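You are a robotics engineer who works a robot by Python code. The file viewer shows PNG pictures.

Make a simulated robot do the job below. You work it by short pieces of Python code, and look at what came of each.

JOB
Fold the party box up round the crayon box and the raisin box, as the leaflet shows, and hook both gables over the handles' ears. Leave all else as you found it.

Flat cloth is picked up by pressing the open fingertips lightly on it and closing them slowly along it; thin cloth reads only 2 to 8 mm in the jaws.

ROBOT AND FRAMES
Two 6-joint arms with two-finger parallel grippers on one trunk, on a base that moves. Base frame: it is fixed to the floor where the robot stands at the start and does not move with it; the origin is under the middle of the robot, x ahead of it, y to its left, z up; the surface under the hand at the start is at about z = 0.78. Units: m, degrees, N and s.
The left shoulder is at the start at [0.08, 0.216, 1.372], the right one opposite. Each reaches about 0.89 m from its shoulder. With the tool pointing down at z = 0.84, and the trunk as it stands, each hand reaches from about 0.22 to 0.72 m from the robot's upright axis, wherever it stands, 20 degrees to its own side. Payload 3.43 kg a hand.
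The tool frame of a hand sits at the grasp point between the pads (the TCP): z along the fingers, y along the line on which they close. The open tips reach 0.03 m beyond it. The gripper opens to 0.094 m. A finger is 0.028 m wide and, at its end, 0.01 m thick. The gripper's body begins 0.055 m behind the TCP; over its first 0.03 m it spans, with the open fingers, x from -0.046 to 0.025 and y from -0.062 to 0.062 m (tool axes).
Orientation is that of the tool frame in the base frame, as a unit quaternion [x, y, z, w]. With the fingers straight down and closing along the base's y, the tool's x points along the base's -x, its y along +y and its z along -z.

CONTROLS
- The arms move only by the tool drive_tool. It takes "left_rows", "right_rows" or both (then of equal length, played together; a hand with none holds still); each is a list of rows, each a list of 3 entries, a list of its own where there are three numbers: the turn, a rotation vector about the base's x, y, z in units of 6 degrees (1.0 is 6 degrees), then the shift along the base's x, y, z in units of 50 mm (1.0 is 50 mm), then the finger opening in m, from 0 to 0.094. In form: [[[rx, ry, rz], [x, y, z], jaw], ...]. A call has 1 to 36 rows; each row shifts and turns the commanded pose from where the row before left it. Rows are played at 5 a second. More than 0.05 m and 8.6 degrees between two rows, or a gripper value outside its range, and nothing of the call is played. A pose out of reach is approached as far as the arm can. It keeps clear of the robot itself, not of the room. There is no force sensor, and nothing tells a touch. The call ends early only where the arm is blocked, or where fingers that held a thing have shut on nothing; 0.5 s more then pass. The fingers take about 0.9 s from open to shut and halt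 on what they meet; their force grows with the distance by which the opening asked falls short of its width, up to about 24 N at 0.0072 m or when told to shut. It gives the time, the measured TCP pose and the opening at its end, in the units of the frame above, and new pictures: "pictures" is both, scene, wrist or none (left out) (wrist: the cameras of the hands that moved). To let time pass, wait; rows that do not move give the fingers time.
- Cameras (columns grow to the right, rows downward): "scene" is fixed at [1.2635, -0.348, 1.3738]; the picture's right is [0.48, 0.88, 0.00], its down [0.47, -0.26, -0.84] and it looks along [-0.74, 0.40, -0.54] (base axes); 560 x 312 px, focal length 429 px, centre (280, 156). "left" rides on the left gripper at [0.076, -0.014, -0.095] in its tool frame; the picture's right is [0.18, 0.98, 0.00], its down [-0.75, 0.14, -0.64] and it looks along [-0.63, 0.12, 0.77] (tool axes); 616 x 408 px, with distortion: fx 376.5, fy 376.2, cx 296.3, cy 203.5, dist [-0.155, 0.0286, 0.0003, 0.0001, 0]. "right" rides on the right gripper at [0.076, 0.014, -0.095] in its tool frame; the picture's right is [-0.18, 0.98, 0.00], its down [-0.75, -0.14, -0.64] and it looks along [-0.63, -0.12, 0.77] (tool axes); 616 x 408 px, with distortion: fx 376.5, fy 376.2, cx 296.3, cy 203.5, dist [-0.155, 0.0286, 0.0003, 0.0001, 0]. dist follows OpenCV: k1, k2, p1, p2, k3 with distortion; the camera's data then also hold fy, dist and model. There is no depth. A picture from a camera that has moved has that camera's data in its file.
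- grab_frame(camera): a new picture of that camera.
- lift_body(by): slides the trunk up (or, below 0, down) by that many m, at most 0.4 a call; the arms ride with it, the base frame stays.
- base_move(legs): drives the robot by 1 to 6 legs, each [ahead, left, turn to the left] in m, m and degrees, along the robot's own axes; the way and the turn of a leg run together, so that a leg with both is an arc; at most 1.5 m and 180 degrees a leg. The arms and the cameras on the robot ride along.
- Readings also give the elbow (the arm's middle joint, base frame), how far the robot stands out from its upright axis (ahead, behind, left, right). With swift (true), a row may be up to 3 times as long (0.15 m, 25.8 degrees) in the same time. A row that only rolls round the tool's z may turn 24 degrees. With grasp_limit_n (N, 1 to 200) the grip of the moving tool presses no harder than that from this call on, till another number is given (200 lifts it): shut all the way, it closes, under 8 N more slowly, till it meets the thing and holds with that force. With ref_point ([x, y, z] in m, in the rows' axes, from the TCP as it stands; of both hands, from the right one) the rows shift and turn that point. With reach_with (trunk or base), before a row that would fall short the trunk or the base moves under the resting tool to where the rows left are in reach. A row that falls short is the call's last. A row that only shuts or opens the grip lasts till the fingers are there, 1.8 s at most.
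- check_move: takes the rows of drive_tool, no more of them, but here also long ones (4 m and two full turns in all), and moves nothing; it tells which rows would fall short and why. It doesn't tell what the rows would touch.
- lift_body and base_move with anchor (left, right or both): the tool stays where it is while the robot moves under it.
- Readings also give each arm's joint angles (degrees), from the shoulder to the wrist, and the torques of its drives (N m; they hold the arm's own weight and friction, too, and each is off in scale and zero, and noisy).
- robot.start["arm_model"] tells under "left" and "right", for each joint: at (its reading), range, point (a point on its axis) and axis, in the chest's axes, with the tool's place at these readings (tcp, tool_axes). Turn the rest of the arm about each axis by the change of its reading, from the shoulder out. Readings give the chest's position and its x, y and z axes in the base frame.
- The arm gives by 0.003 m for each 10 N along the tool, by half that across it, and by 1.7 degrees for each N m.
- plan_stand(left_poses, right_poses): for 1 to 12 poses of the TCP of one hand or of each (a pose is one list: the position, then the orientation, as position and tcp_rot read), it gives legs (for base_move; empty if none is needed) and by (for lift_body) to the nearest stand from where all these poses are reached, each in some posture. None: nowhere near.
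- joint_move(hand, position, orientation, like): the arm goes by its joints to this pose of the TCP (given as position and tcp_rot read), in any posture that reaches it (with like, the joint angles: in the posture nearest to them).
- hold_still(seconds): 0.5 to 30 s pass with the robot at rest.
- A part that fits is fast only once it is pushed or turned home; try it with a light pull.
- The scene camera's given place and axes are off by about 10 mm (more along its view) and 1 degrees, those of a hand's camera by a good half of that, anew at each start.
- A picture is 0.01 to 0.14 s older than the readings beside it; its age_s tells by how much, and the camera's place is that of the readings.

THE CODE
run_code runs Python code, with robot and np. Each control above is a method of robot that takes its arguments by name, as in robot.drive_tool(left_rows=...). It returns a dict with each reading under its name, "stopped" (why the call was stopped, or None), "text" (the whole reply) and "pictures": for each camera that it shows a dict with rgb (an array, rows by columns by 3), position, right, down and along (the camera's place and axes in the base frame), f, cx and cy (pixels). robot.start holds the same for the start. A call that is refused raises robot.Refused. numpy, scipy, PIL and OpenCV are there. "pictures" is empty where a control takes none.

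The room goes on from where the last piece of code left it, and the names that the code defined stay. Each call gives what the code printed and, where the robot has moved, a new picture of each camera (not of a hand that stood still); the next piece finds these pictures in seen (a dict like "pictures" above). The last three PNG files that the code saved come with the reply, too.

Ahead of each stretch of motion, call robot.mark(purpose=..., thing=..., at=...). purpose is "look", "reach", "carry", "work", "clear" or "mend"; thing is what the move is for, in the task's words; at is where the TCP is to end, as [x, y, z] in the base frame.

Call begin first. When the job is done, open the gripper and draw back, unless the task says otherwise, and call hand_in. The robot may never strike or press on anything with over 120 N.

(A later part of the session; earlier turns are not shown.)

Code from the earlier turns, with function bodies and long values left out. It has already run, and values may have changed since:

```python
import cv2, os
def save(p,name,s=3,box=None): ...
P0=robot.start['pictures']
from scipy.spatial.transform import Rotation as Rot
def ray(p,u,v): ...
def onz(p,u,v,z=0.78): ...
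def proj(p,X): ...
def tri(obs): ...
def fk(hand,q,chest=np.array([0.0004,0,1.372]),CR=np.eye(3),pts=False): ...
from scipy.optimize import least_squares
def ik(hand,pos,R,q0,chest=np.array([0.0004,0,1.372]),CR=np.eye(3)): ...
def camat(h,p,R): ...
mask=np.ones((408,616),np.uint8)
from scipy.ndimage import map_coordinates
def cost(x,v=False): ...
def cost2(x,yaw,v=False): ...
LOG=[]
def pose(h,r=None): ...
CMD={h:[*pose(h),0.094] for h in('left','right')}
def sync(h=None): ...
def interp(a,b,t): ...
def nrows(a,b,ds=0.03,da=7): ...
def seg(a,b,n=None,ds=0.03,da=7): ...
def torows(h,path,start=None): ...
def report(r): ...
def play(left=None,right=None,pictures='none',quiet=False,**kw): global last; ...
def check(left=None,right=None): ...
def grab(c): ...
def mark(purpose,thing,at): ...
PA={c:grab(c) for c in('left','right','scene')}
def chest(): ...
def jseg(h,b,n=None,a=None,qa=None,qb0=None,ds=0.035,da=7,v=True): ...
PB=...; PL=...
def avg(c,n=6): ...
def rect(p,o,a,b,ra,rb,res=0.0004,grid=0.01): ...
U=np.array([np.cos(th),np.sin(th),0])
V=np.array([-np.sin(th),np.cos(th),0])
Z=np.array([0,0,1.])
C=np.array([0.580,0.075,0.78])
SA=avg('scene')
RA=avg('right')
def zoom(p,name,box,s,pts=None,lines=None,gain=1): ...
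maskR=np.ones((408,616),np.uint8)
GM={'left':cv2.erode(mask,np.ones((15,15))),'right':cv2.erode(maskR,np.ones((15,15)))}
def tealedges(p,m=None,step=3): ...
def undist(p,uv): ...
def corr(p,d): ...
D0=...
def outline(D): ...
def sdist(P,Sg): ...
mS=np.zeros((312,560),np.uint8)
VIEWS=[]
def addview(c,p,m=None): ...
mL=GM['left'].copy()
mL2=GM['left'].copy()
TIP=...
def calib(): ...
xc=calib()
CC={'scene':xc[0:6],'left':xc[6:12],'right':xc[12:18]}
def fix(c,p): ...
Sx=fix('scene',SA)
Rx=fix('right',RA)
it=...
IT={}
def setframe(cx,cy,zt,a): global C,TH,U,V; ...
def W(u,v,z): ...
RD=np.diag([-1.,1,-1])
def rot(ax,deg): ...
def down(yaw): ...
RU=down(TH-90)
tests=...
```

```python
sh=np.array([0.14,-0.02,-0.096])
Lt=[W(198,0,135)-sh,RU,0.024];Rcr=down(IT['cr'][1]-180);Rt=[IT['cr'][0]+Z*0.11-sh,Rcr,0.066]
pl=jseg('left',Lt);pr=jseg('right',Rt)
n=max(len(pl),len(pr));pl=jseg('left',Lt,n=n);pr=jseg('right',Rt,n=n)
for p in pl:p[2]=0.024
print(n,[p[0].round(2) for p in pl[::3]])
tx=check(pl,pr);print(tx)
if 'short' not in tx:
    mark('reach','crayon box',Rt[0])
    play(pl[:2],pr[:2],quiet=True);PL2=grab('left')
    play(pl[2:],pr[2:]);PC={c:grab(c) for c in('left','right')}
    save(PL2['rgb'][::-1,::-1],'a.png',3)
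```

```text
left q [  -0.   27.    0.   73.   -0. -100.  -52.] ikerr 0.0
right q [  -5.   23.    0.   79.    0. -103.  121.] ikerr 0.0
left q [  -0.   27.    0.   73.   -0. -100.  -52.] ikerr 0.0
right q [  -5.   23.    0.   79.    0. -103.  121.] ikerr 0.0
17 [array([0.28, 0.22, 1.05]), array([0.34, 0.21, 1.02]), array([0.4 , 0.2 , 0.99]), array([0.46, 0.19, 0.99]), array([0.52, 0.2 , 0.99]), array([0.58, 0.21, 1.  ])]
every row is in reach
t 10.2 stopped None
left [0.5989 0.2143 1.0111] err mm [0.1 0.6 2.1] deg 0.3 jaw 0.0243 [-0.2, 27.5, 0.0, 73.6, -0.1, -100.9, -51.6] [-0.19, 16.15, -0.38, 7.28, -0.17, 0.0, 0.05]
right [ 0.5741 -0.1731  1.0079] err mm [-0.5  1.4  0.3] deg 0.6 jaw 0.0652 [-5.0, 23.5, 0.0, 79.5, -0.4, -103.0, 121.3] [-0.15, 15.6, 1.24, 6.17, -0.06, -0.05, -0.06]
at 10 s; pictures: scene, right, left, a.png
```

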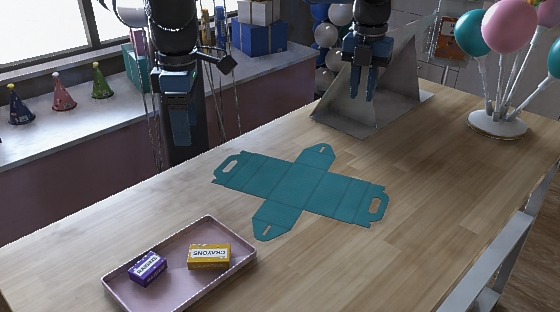

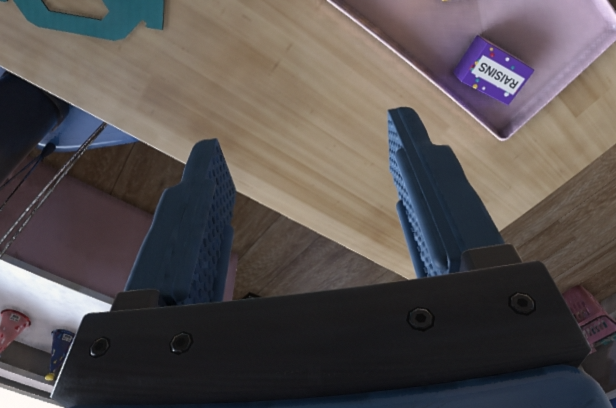

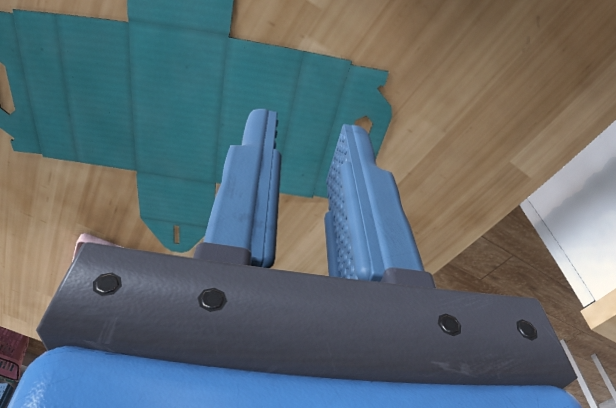

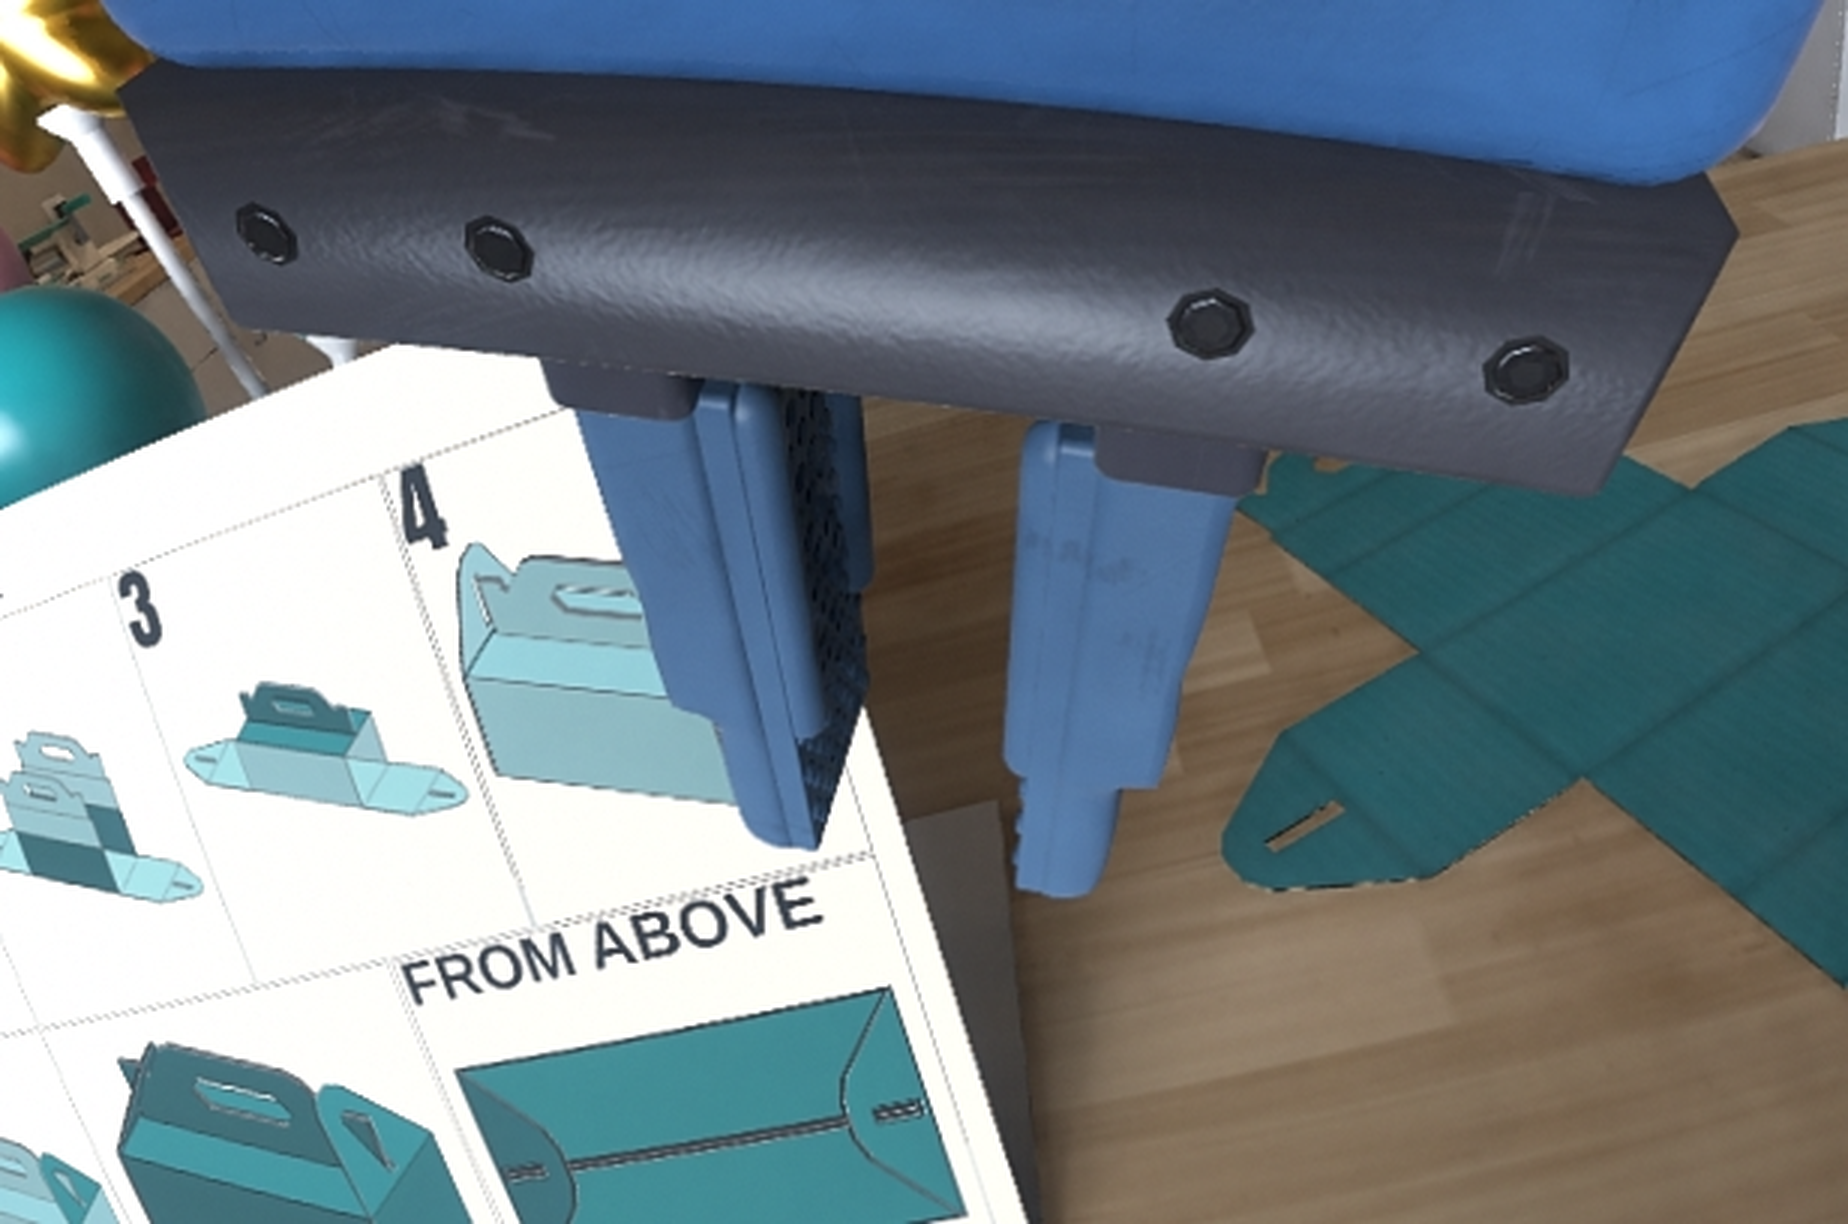

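```python
def gmask(h,jaw):
    c=fix(h,camat(h,np.zeros(3),np.eye(3)));m=np.ones((408,616),np.uint8)
    for s in(-1,1):
        P=[[x,s*(jaw/2+y),z] for x,z,ys in((.014,.031,(0,.011)),(-.014,.031,(0,.011)),(.016,.008,(0,.016)),(-.016,.008,(0,.016)),(.018,-.057,(0,.016)),(-.018,-.057,(0,.016))) for y in ys]
        cv2.fillConvexPoly(m,cv2.convexHull(proj(c,P).astype(np.int32)),0)
    cv2.fillPoly(m,[np.array([[0,230],[616,302],[616,408],[0,408]] if h=='left' else [[0,320],[616,250],[616,408],[0,408]])],0)
    return cv2.erode(m,np.ones((13,13)))
addview('left',PC['left'],gmask('left',.024))
m=gmask('right',.065);m[70:]=0;addview('right',PC['right'],m)
m=gmask('left',.024);m[:,230:]=0;addview('left',PL2,m)
xc=calib();CC={'scene':xc[0:6],'left':xc[6:12],'right':xc[12:18]};setframe(xc[18],xc[19],xc[20]-1.5,xc[21])
mark('reach','crayon box',IT['cr'][0]+Z*0.11)
last=robot.base_move(legs=[[0.14,-0.02,0]]);print(last['text'])
if not last['stopped']:
    last=robot.lift_body(by=-0.096);print(last['text'])
sync()
```

```text
left 187
right 62
left 98
cost 45.39986137969552 1306
[[ 1.17 -0.64 -9.25 -0.28  0.06 -0.77]
 [-3.05  3.12 -3.55  0.22  0.11 -0.4 ]
 [-5.45 -1.81 -5.18 -0.46  0.34  0.31]]
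[582.3228  72.2518 779.8129  37.9526  13.3429  47.0204  29.9634] [0.5519 0.4067 1.0381 0.086  0.1422 0.3064 0.6696]
[ 44.3  79.4 152.5  76.3 188.6  63.   59.3 183.1 202.1  44.7 206.3  34.9 150.  195.5  16.1 201.7   7.  172.4 190.3  30.9  23.7   3.3 153.9 185.8]
[[ 0.01 -0.   -0.01 -0.    0.   -0.01]
 [ 0.41 -0.68 -0.19  0.01  0.02  0.02]
 [ 0.07  0.16 -0.31 -0.02 -0.01  0.02]
 [-0.54 -0.06  0.24  0.03 -0.01 -0.08]
 [-0.54  0.21  0.06  0.02 -0.04  0.01]
 [ 0.2   0.22 -0.3  -0.03  0.01  0.06]
 [ 0.39 -0.22 -0.01  0.06  0.01  0.  ]
 [ 0.61  0.09  0.07 -0.01  0.06  0.01]
 [ 0.15  0.4   0.25 -0.06  0.03 -0.02]
 [ 0.   -0.12 -0.04  0.   -0.01  0.04]]
t: 16.0
left_position: [0.7286, 0.1953, 1.0105]
left_tcp_rot: [0.437, 0.9, 0.0, 0.0]
left_opening: 0.0243
left_joint angles: [-0.2, 27.5, 0.0, 73.5, -0.1, -100.9, -51.6]
left_joint torques: [-0.35, 16.57, 0.06, 6.92, -0.08, -0.04, 0.01]
left_elbow: [0.4115, 0.1997, 1.1913]
right_position: [0.7023, -0.1918, 1.0072]
right_tcp_rot: [0.85, 0.527, -0.003, 0.003]
right_opening: 0.0652
right_joint angles: [-5.0, 23.5, 0.0, 79.5, -0.4, -103.0, 121.2]
right_joint torques: [-0.17, 15.81, 1.27, 5.98, -0.03, -0.06, -0.01]
right_elbow: [0.3864, -0.2191, 1.1809]
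trunk travel left (down, up): [-0.827, 0.013]
robot x, y, heading: [0.1276, -0.0194, 0.0]
stands out: [0.653, 0.375, 0.325, 0.325]
chest position: [0.1293, -0.0175, 1.4954]
chest axes: [[1.0, 0.0, -0.0003], [0.0, 1.0, 0.0], [0.0003, 0.0, 1.0]]
stopped in leg 1: the robot was blocked (the scanner: something stands in the base's way); the commanded pose is now the measured one
at 16 s; pictures: scene, right, left
```

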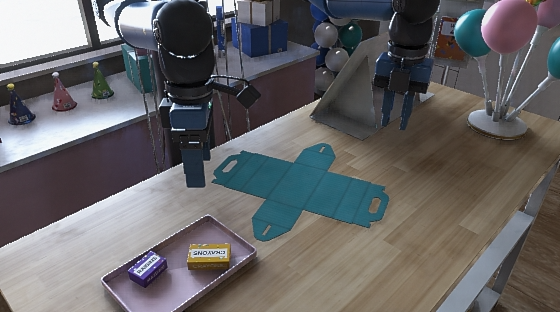

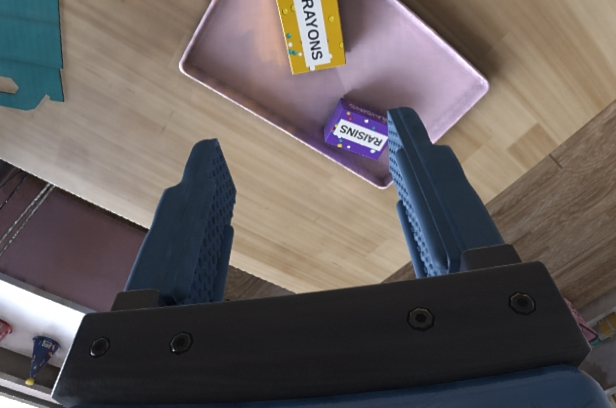

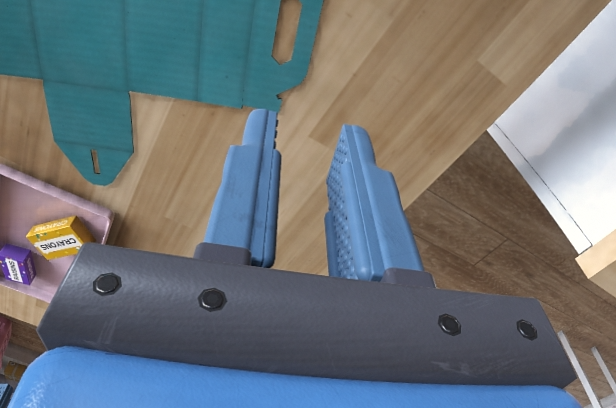

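```python
PD=dict(seen)
last=robot.lift_body(by=-0.096);print(last['text']);sync()
PE={c:grab(c) for c in('left','right')}
addview('left',PD['left'],gmask('left',.024));addview('left',PE['left'],gmask('left',.024))
m=gmask('right',.065);m[150:]=0;m[:,150:]=0;addview('right',PD['right'],m)
xc=calib();CC={'scene':xc[0:6],'left':xc[6:12],'right':xc[12:18]};setframe(xc[18],xc[19],xc[20]-1.5,xc[21])
def itembox(k,l,w):
    c,a=IT[k];R=rot(Z,a);return np.array([c+R@[sx*l/2,sy*w/2,0] for sx,sy in((1,1),(1,-1),(-1,-1),(-1,1),(1,1))])
p=fix('right',PE['right']);zoom(p,'a.png',(0,0,616,300),2,lines=[proj(p,itembox('cr',.075,.0445)),proj(p,itembox('ra',.055,.038))])
```

```text
t: 17.7
left_position: [0.7288, 0.1964, 0.9153]
left_tcp_rot: [0.437, 0.9, 0.0, 0.0]
left_opening: 0.0243
left_joint angles: [-0.2, 27.5, 0.0, 73.6, -0.1, -101.0, -51.6]
left_joint torques: [0.26, 16.13, -0.44, 7.17, -0.12, 0.0, 0.01]
left_elbow: [0.4093, 0.1954, 1.0932]
right_position: [0.7023, -0.1922, 0.9146]
right_tcp_rot: [0.85, 0.527, -0.001, 0.002]
right_opening: 0.0652
right_joint angles: [-5.0, 23.5, 0.0, 79.6, -0.4, -103.2, 121.1]
right_joint torques: [-0.11, 15.28, 1.31, 5.74, -0.04, 0.05, 0.01]
right_elbow: [0.3848, -0.2164, 1.0824]
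trunk travel left (down, up): [-0.731, 0.109]
robot x, y, heading: [0.1276, -0.0194, 0.0]
stands out: [0.653, 0.375, 0.325, 0.325]
chest position: [0.1298, -0.0183, 1.3998]
chest axes: [[1.0, 0.0, 0.0], [0.0, 1.0, 0.0], [0.0, 0.0, 1.0]]
left 162
left 152
right 47
cost 54.66678051690801 1685
[[ 0.9  -0.95 -9.66 -0.28  0.07 -0.76]
 [-3.07  3.14 -3.8   0.21  0.11 -0.39]
 [-5.26 -2.02 -5.54 -0.56  0.27  0.28]]
[582.2608  72.0394 780.13    37.9462  13.3733  47.111   29.9661] [0.4465 0.3224 0.9417 0.0793 0.1377 0.2825 0.6664]
[ 44.3  79.5 153.3  76.3 188.6  63.1  59.3 183.2 202.2  44.7 206.3  34.9 149.9 195.5  16.1 201.7   7.1 172.4 190.3  30.9  23.9   3.3 153.9 185.8]
[[ 0.   -0.   -0.01 -0.    0.   -0.01]
 [ 0.27 -0.59 -0.29  0.01  0.01  0.01]
 [-0.03  0.21 -0.39 -0.03 -0.02  0.01]
 [-0.6   0.03  0.2   0.02 -0.02 -0.09]
 [-0.58  0.31  0.06  0.01 -0.04 -0.  ]
 [ 0.23  0.24 -0.31 -0.03  0.01  0.06]
 [ 0.45 -0.3  -0.09  0.07  0.03  0.  ]
 [ 0.5   0.19  0.1  -0.04  0.06 -0.  ]
 [ 0.33  0.42  0.31 -0.06  0.05 -0.01]
 [-0.05 -0.01 -0.02 -0.01 -0.01  0.03]
 [ 0.19 -0.6  -0.53  0.06 -0.03  0.03]
 [ 0.17 -0.15  0.78  0.01  0.05  0.04]
 [-0.17  0.2  -0.09 -0.03 -0.03 -0.02]]
at 18 s; pictures: scene, right, left, a.png
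```

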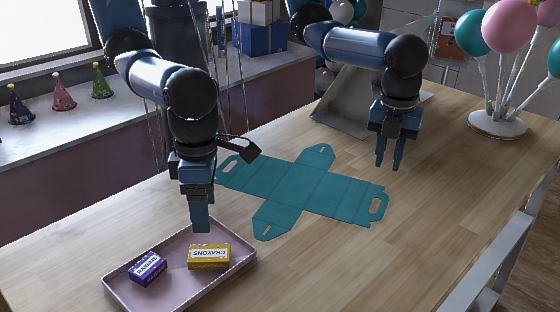

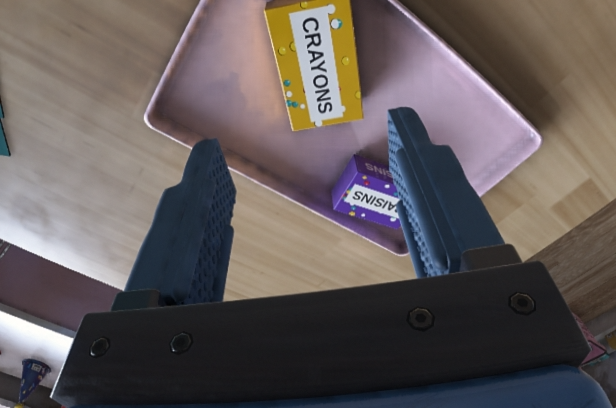

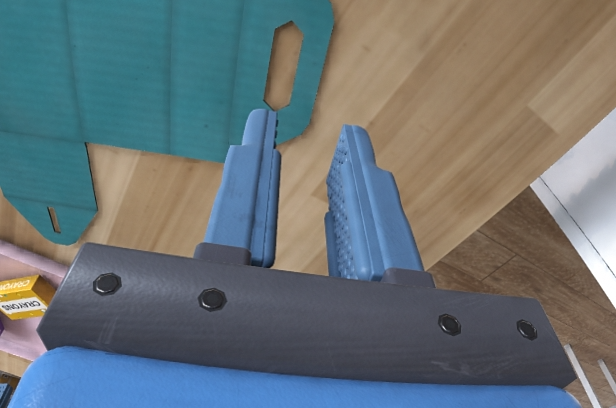

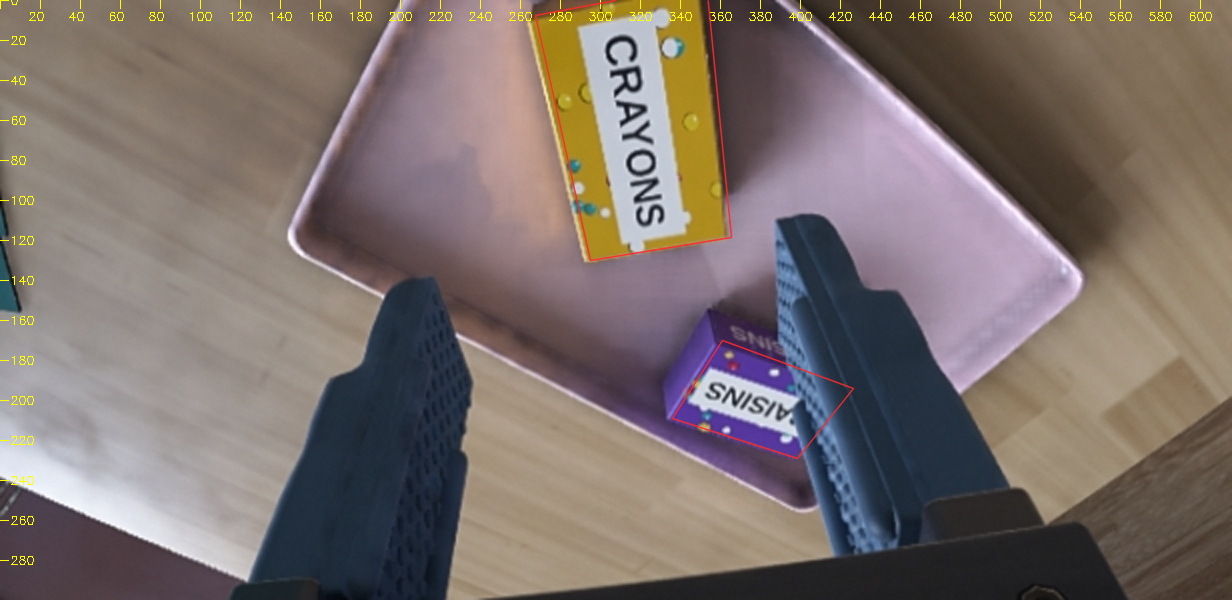

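```python
Sx=fix('scene',SA)
print(tri([(Sx,208,214.5),(fix('right',PE['right']),146,119),(fix('right',PD['right']),180,67)]),tri([(Sx,101.5,278),(fix('right',PE['right']),405,254),(fix('right',PD['right']),383,188),(fix('right',PC['right']),504,139)]))
g=IT['cr'][0]*[1,1,0]+Z*0.8175-Rcr[:,0]*0.012-Rcr[:,1]*0.001
mark('reach','crayon box',g)
a=[g+Z*.035,Rcr,.058];b=[g,Rcr,.058]
play(right=seg(CMD['right'],a,3)+seg(a,b,3))
play(right=[[g,Rcr,0.0]],grasp_limit_n=10)
pc=W(0,18,0);pc[2]=0.817
a=[g+Z*.035,Rcr,0];b=[pc+Z*.022,RU,0];c=[pc,RU,0]
path=seg(CMD['right'],a,2)+seg(a,b,ds=.035)+seg(b,c,2)
print(check(right=path))
```

```text
(array([ 0.6047, -0.1558,  0.794 ]), [0.0002, 0.0005, 0.0005]) (array([ 0.6786, -0.3775,  0.7937]), [0.0003, 0.0007, 0.0004, 0.0013])
t 19.4 stopped None
left [0.7267 0.1961 0.9176] err mm [-2.1 -0.3  2.3] deg 0.4 jaw 0.0243 [-0.2, 27.5, 0.0, 73.4, -0.1, -100.7, -51.6] [-0.17, 16.65, -0.18, 7.37, -0.11, -0.18, 0.03]
right [ 0.7111 -0.2063  0.8318] err mm [ 2.7 -1.4 14.3] deg 1.4 jaw 0.0587 [-3.0, 26.5, 0.0, 59.8, 0.7, -87.6, 118.7] [-2.37, 2.54, 1.35, -1.14, 0.55, 2.74, -0.06]
t 24.5 stopped None
left [0.7249 0.1969 0.9171] err mm [-3.9  0.5  1.8] deg 0.4 jaw 0.0243 [-0.3, 27.5, 0.0, 73.5, -0.1, -100.9, -51.6] [-0.07, 16.54, -0.41, 7.18, -0.11, -0.05, 0.0]
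right [ 0.7104 -0.2016  0.8336] err mm [ 2.   3.3 16.1] deg 0.9 jaw 0.0148 [-3.3, 26.1, 0.0, 60.5, 0.6, -87.5, 119.1] [2.45, 3.92, 1.25, -0.24, -1.51, 2.7, -0.09]
every row is in reach
at 25 s; pictures: scene, right, left
```

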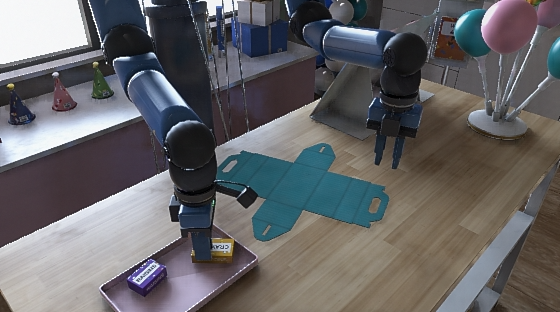

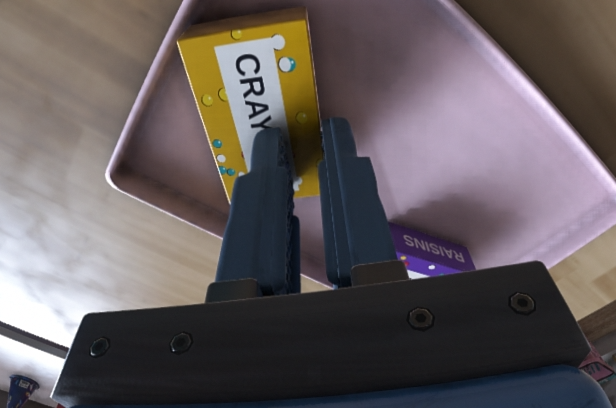

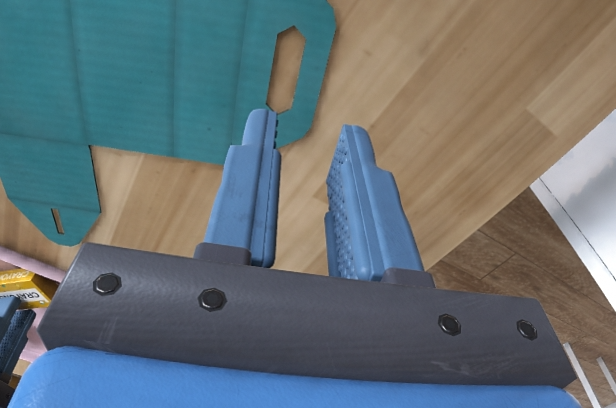

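```python
PF=dict(seen)
p=fix('right',PF['right']);zoom(p,'a.png',(60,0,616,320),2.5,lines=[proj(p,itembox('cr',.075,.0445)),proj(p,itembox('ra',.055,.038))],pts=proj(p,[[.6047,-.1558,.794]]),gain=1.4)
def fingers(h,r=None):
    r=r or last;p,R=pose(h,r);j=r[h+'_opening']/2
    return [np.array([p+R@[x,s*(j+y),.03] for x,y in((.0135,0),(.0135,.01),(-.0135,.01),(-.0135,0),(.0135,0))]) for s in(-1,1)]
p=fix('scene',avg('scene'));zoom(p,'b.png',(90,190,290,312),7,lines=[proj(p,itembox('cr',.075,.0445)),proj(p,itembox('ra',.055,.038))]+[proj(p,f) for f in fingers('right')],pts=proj(p,[[.6047,-.1558,.794],[.6786,-.3775,.7937]]),gain=1.3)
zoom(Sx,'c.png',(90,190,290,312),7,lines=[proj(Sx,f) for f in fingers('right',LOG[-2])])
print(LOG[-2]['text']);print(LOG[-1]['text'])
```

```text
t: 19.4
left_position: [0.7267, 0.1961, 0.9176]
left_tcp_rot: [0.437, 0.9, 0.002, 0.003]
left_opening: 0.0243
left_joint angles: [-0.2, 27.5, 0.0, 73.4, -0.1, -100.7, -51.6]
left_joint torques: [-0.17, 16.65, -0.18, 7.37, -0.11, -0.18, 0.03]
left_elbow: [0.4093, 0.1954, 1.0932]
right_position: [0.7111, -0.2063, 0.8318]
right_tcp_rot: [0.847, 0.531, -0.006, -0.01]
right_opening: 0.0587
right_joint angles: [-3.0, 26.5, 0.0, 59.8, 0.7, -87.6, 118.7]
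right_joint torques: [-2.37, 2.54, 1.35, -1.14, 0.55, 2.74, -0.06]
right_elbow: [0.4026, -0.2224, 1.0945]
right joints allow a turn about the tool's z of: [50.0, -290.0]
trunk travel left (down, up): [-0.731, 0.109]
robot x, y, heading: [0.1274, -0.0195, 0.0]
stands out: [0.655, 0.375, 0.325, 0.325]
chest position: [0.1253, -0.0181, 1.4017]
chest axes: [[1.0, -0.0006, 0.0035], [0.0006, 1.0, -0.0005], [-0.0035, 0.0005, 1.0]]
t: 24.5
left_position: [0.7249, 0.1969, 0.9171]
left_tcp_rot: [0.437, 0.9, 0.002, 0.003]
left_opening: 0.0243
left_joint angles: [-0.3, 27.5, 0.0, 73.5, -0.1, -100.9, -51.6]
left_joint torques: [-0.07, 16.54, -0.41, 7.18, -0.11, -0.05, 0.0]
left_elbow: [0.4093, 0.1954, 1.0932]
right_position: [0.7104, -0.2016, 0.8336]
right_tcp_rot: [0.847, 0.531, -0.004, -0.006]
right_opening: 0.0148
right_joint angles: [-3.3, 26.1, 0.0, 60.5, 0.6, -87.5, 119.1]
right_joint torques: [2.45, 3.92, 1.25, -0.24, -1.51, 2.7, -0.09]
right_elbow: [0.3978, -0.22, 1.0897]
right joints allow a turn about the tool's z of: [50.0, -290.0]
trunk travel left (down, up): [-0.731, 0.109]
robot x, y, heading: [0.1275, -0.0194, 0.0]
stands out: [0.653, 0.375, 0.325, 0.325]
chest position: [0.1234, -0.0166, 1.3997]
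chest axes: [[1.0, 0.0, 0.0044], [0.0, 1.0, -0.0018], [-0.0044, 0.0018, 1.0]]
at 30 s; pictures: a.png, b.png, c.png
```

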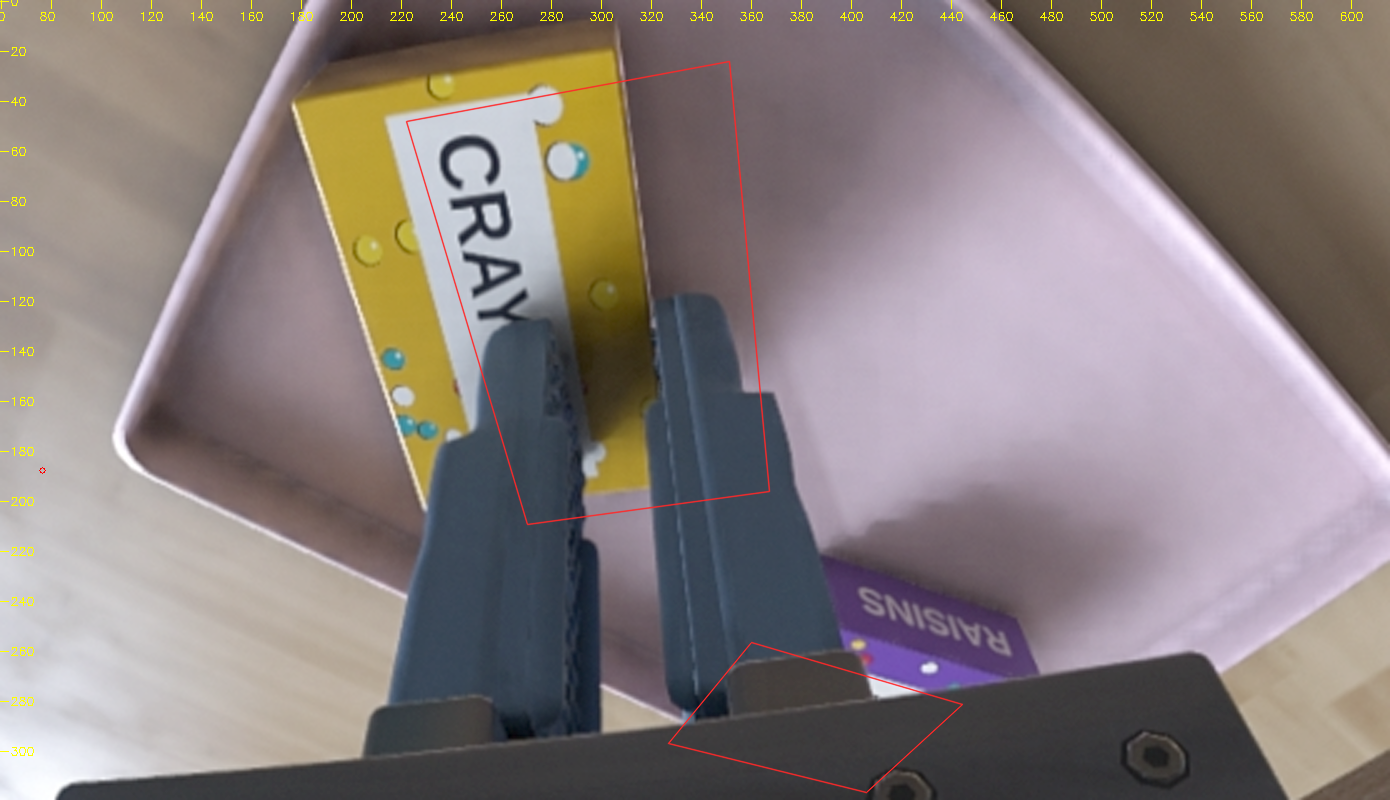

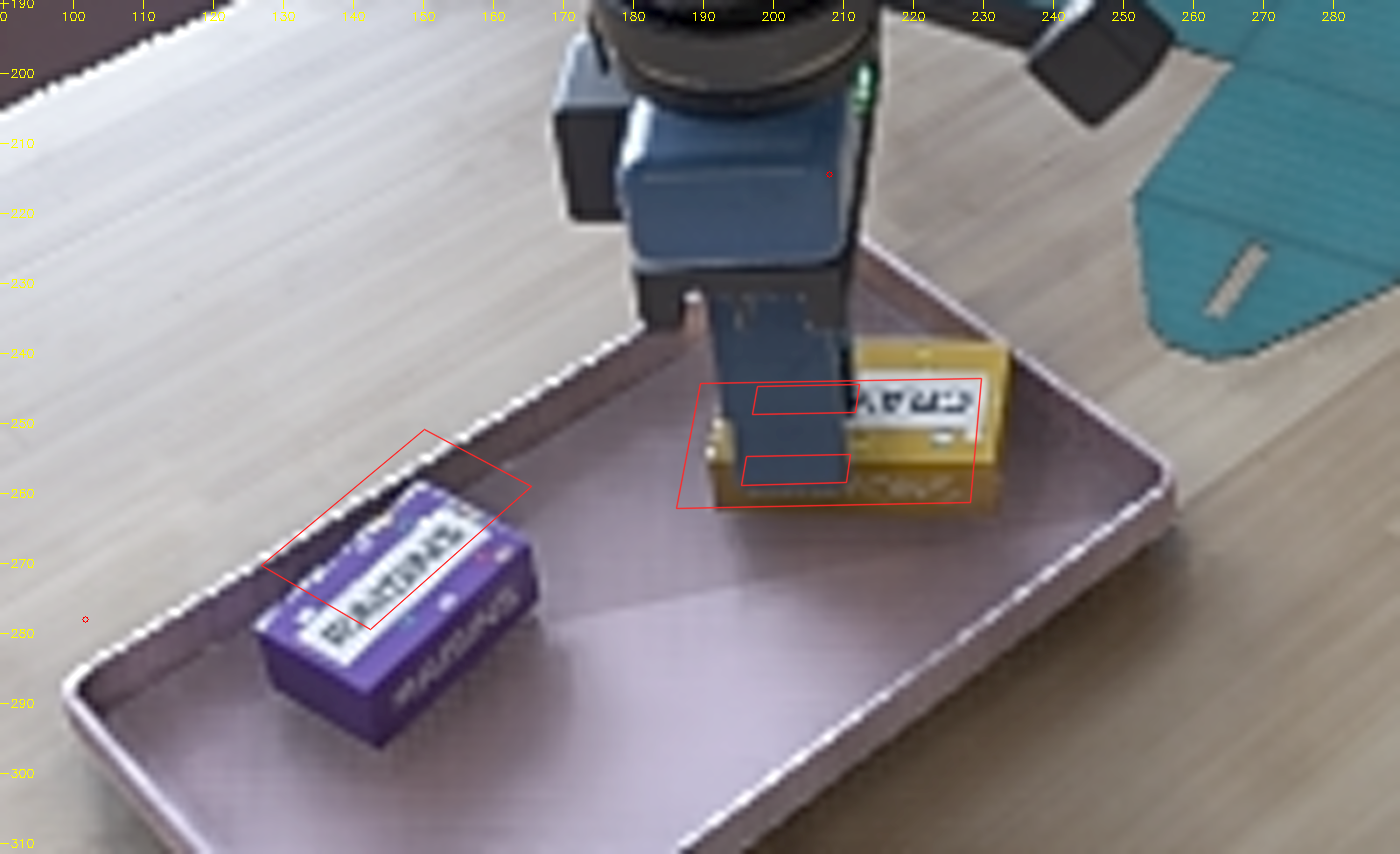

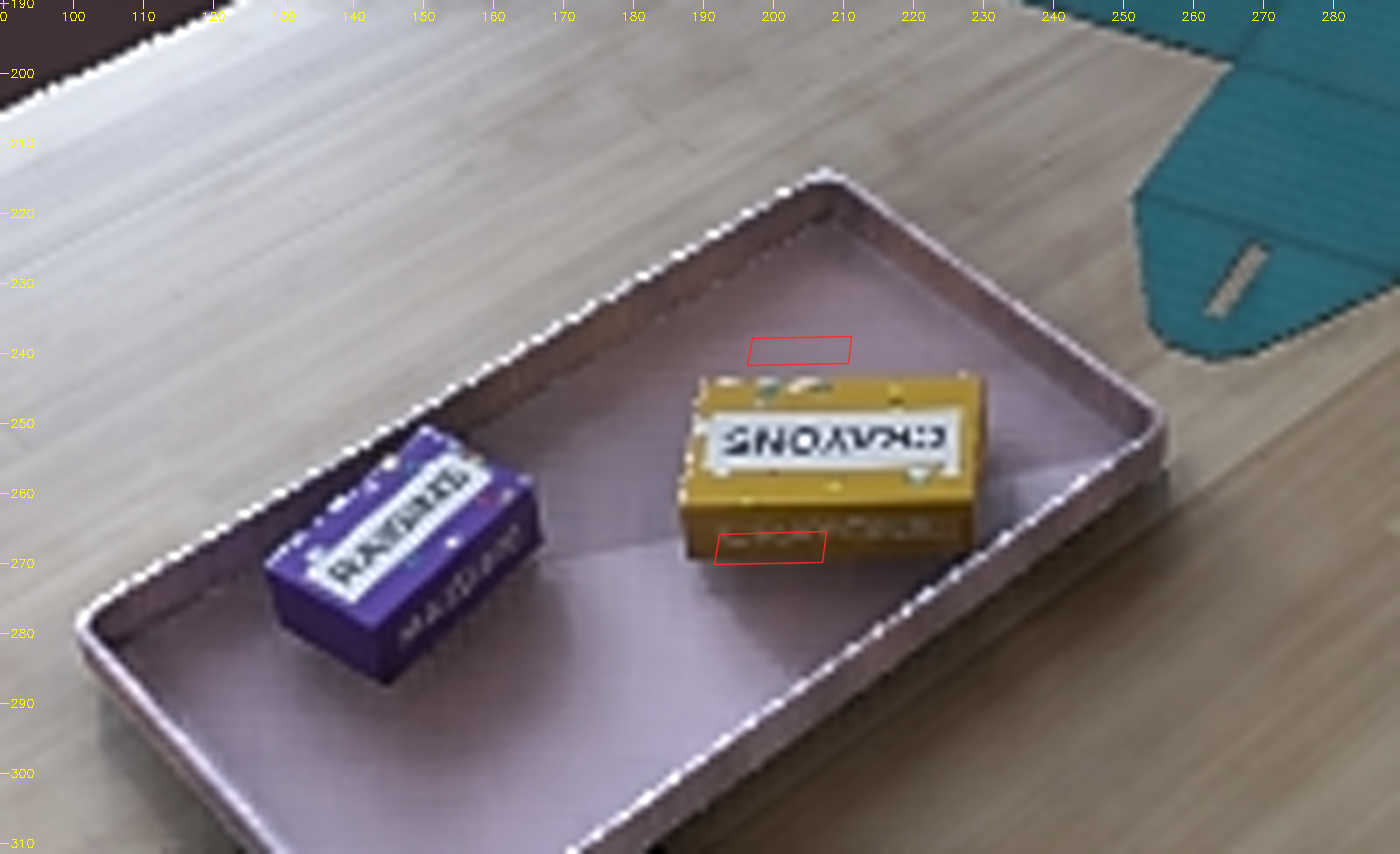

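```python
p=fix('right',PF['right'])
X=np.array([onz(p,*q,0.8025) for q in((176.5,41),(305.5,19))]);e=X[1]-X[0];print(X,np.linalg.norm(e));e/=np.linalg.norm(e)
ax=np.cross(Z,e);cc=X.mean(0)-ax*0.0375;IT['cr']=(cc,np.degrees(np.arctan2(ax[1],ax[0])));print(IT['cr'])
Rcr=down(IT['cr'][1]-180)
g=cc*[1,1,0]+Z*0.8175-Rcr[:,0]*0.012
mark('mend','crayon box',g+Z*.03)
c0=CMD['right'];a=[c0[0]+Z*.026,c0[1],.015]
play(right=[[c0[0]+Z*.013,c0[1],.015],a,a]+seg([a[0],a[1],.066],[g+Z*.03,Rcr,.066],4))
p=fix('right',grab('right'));zoom(p,'a.png',(60,0,616,320),2,lines=[proj(p,itembox('cr',.075,.0445))],gain=1.3)
```

```text
[[ 0.7007 -0.1393  0.8025]
 [ 0.7398 -0.1602  0.8025]] 0.04437933482449588
(array([ 0.7026, -0.1828,  0.8025]), np.float64(61.90764417824197))
t 32.0 stopped None
left [0.7292 0.1944 0.9146] err mm [ 0.4 -2.  -0.7] deg 0.1 jaw 0.0243 [-0.3, 27.5, 0.0, 73.6, -0.1, -100.9, -51.6] [-0.55, 16.92, -0.49, 6.93, -0.1, -0.03, 0.07]
right [ 0.6971 -0.193   0.8457] err mm [ 0.2  0.4 -1.8] deg 0.3 jaw 0.0665 [-4.8, 22.3, 0.0, 69.3, 0.0, -91.8, 122.7] [-0.09, 15.89, 1.26, 5.76, 0.0, 0.03, -0.05]
at 32 s; pictures: scene, right, left, a.png
```

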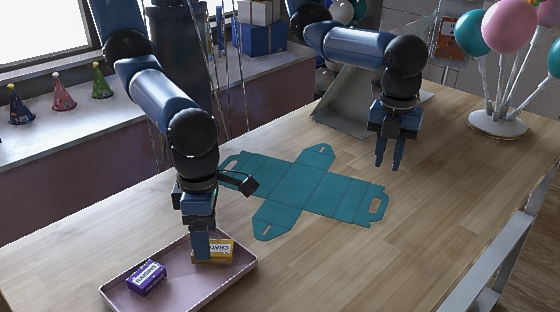

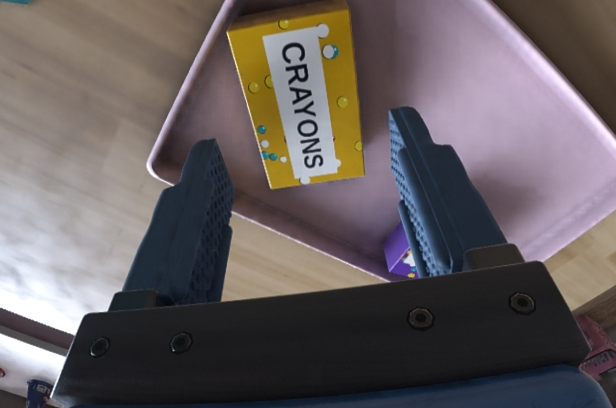

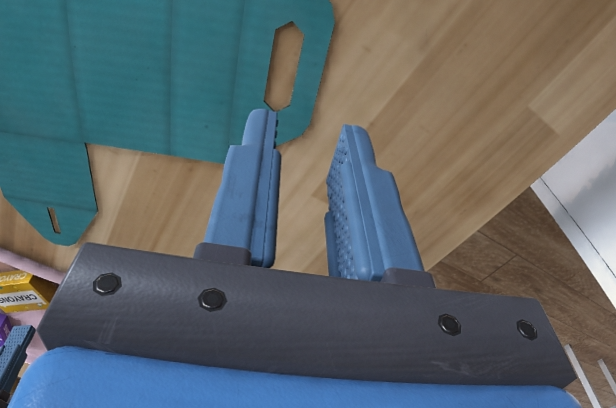

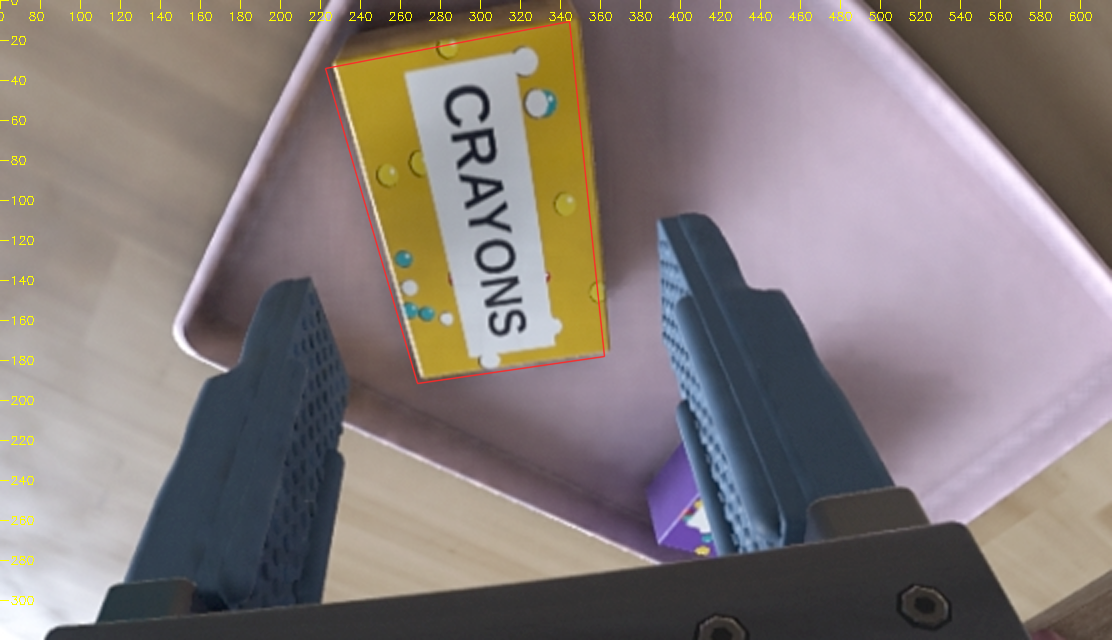

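```python
mark('reach','crayon box',g)
play(right=seg(CMD['right'],[g,Rcr,.066],3))
if abs(pose('right')[0][2]-g[2])<0.004:
    play(right=[[g,Rcr,0.0]],grasp_limit_n=10)
```

```text
t 33.2 stopped None
left [0.729  0.1945 0.9145] err mm [ 0.2 -1.9 -0.8] deg 0.1 jaw 0.0243 [-0.3, 27.5, 0.0, 73.5, -0.1, -100.9, -51.6] [-0.32, 16.76, -0.37, 7.28, -0.07, -0.12, 0.01]
right [ 0.6983 -0.1927  0.8159] err mm [ 1.4  0.7 -1.6] deg 0.3 jaw 0.0665 [-4.8, 23.4, 0.0, 62.3, 0.0, -85.8, 122.7] [0.09, 15.48, 1.24, 5.57, -0.07, 0.07, -0.03]
t 35.1 stopped None
left [0.7291 0.1944 0.9143] err mm [ 0.3 -2.  -1. ] deg 0.1 jaw 0.0243 [-0.3, 27.5, 0.0, 73.5, -0.1, -100.9, -51.6] [0.16, 16.51, -0.2, 7.5, -0.15, -0.04, 0.0]
right [ 0.6991 -0.1916  0.8153] err mm [ 2.2  1.8 -2.2] deg 0.4 jaw 0.0441 [-4.9, 23.5, 0.0, 61.9, 0.0, -85.7, 122.7] [0.4, 15.95, 1.22, 5.79, 0.03, 0.01, -0.04]
at 35 s; pictures: scene, right
```

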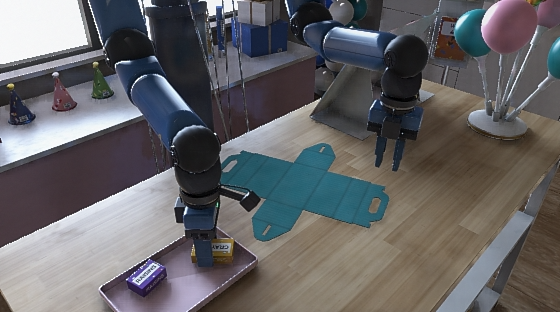

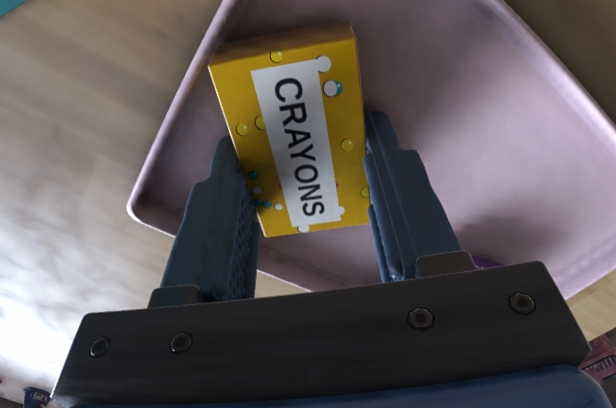

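```python
pc=W(0,18,0);pc[2]=0.8172
a=[g+Z*.035,Rcr,0];b=[pc+Z*.025,RU,0];c=[pc,RU,0]
mark('carry','crayon box',pc)
play(right=seg(CMD['right'],a,2)+seg(a,b,ds=.035)+seg(b,c,3))
def flatlines():
    L=[]
    for s in outline(xc[25:49]):
        for su in(-1,1):
            for sv in(-1,1): L.append(np.array([W(su*(s[0][0]+(s[1][0]-s[0][0])*t),sv*(s[0][1]+(s[1][1]-s[0][1])*t),1.5) for t in np.linspace(0,1,4)]))
    return L
p=fix('scene',grab('scene'));zoom(p,'a.png',(90,130,400,312),5,lines=[proj(p,l) for l in flatlines()])
```

```text
t 38.4 stopped None
left [0.7291 0.1947 0.9143] err mm [ 0.3 -1.7 -1. ] deg 0.1 jaw 0.0243 [-0.3, 27.5, 0.0, 73.5, -0.1, -100.9, -51.6] [0.31, 16.45, -0.19, 7.02, -0.16, -0.06, -0.04]
right [0.5708 0.0868 0.8161] err mm [-0.4  0.6 -1.1] deg 0.1 jaw 0.0441 [-41.5, 21.9, 0.0, 64.5, 0.0, -86.3, 93.6] [0.26, 14.78, 1.23, 6.13, -0.05, 0.0, -0.01]
at 38 s; pictures: scene, right, a.png
```

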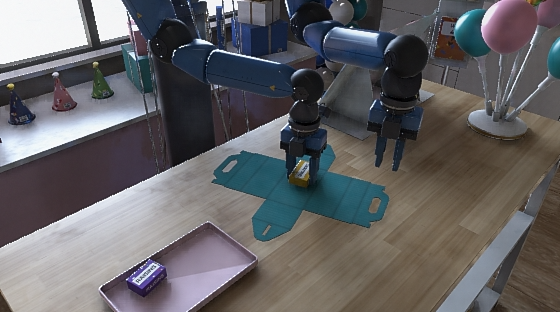

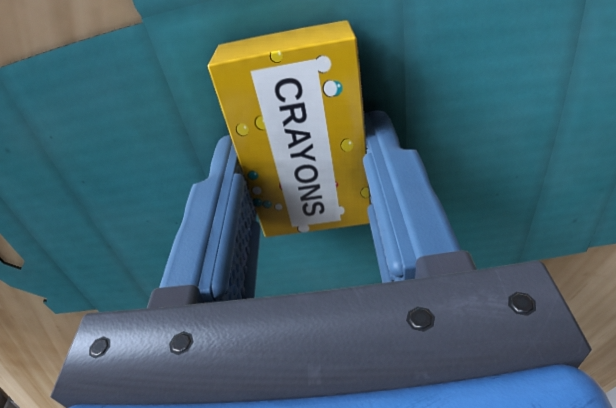

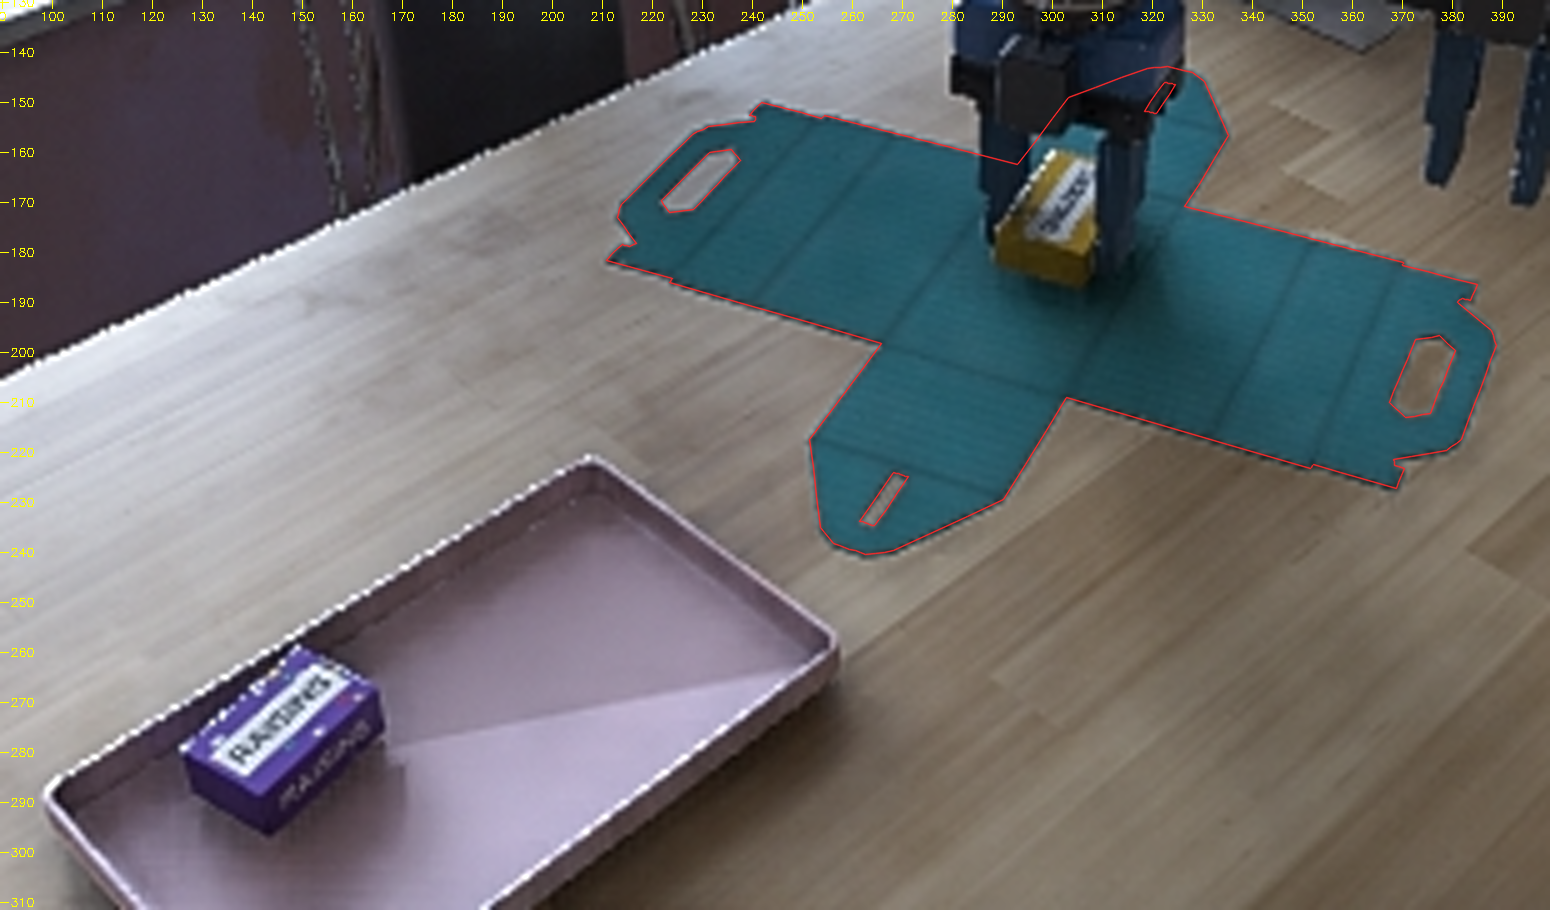

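```python
X=np.array([onz(Sx,*q,0.8042) for q in((126,279),(149.5,258.5),(165.8,266.5),(142.5,287.5))]);e=(X[1]-X[0]+X[2]-X[3])/2;IT['ra']=(X.mean(0),np.degrees(np.arctan2(e[1],e[0])));print(IT['ra'])
Rra=down(IT['ra'][1]-180);g=IT['ra'][0]*[1,1,0]+Z*0.821
mark('clear','crayon box',pc+Z*.035)
play(right=[[pc,RU,.06]],quiet=True)
mark('reach','raisin box',g)
a=[pc+Z*.035,RU,.06];b=[g+Z*.025,Rra,.052]
play(right=seg(CMD['right'],a,2)+seg(a,b,ds=.04))
p=fix('right',grab('right'));zoom(p,'a.png',(60,0,616,320),2,lines=[proj(p,itembox('ra',.055,.038))]+[proj(p,f*[1,1,0]+Z*.794) for f in fingers('right')],gain=1.3)
```

```text
(array([ 0.7119, -0.3071,  0.8042]), np.float64(120.81280385508697))
t 42.4 stopped None
left [0.7288 0.1948 0.9143] err mm [ 0.  -1.6 -1. ] deg 0.1 jaw 0.0243 [-0.3, 27.5, 0.0, 73.5, -0.1, -100.9, -51.6] [-0.26, 16.84, -0.12, 7.22, -0.17, -0.06, 0.08]
right [ 0.7114 -0.305   0.8435] err mm [-0.5  2.1 -2.5] deg 0.4 jaw 0.0511 [8.2, 25.8, 0.0, 63.5, -0.1, -89.3, 50.8] [-0.51, 15.88, 1.3, 6.22, -0.15, -0.06, 0.07]
at 42 s; pictures: scene, right, a.png
```

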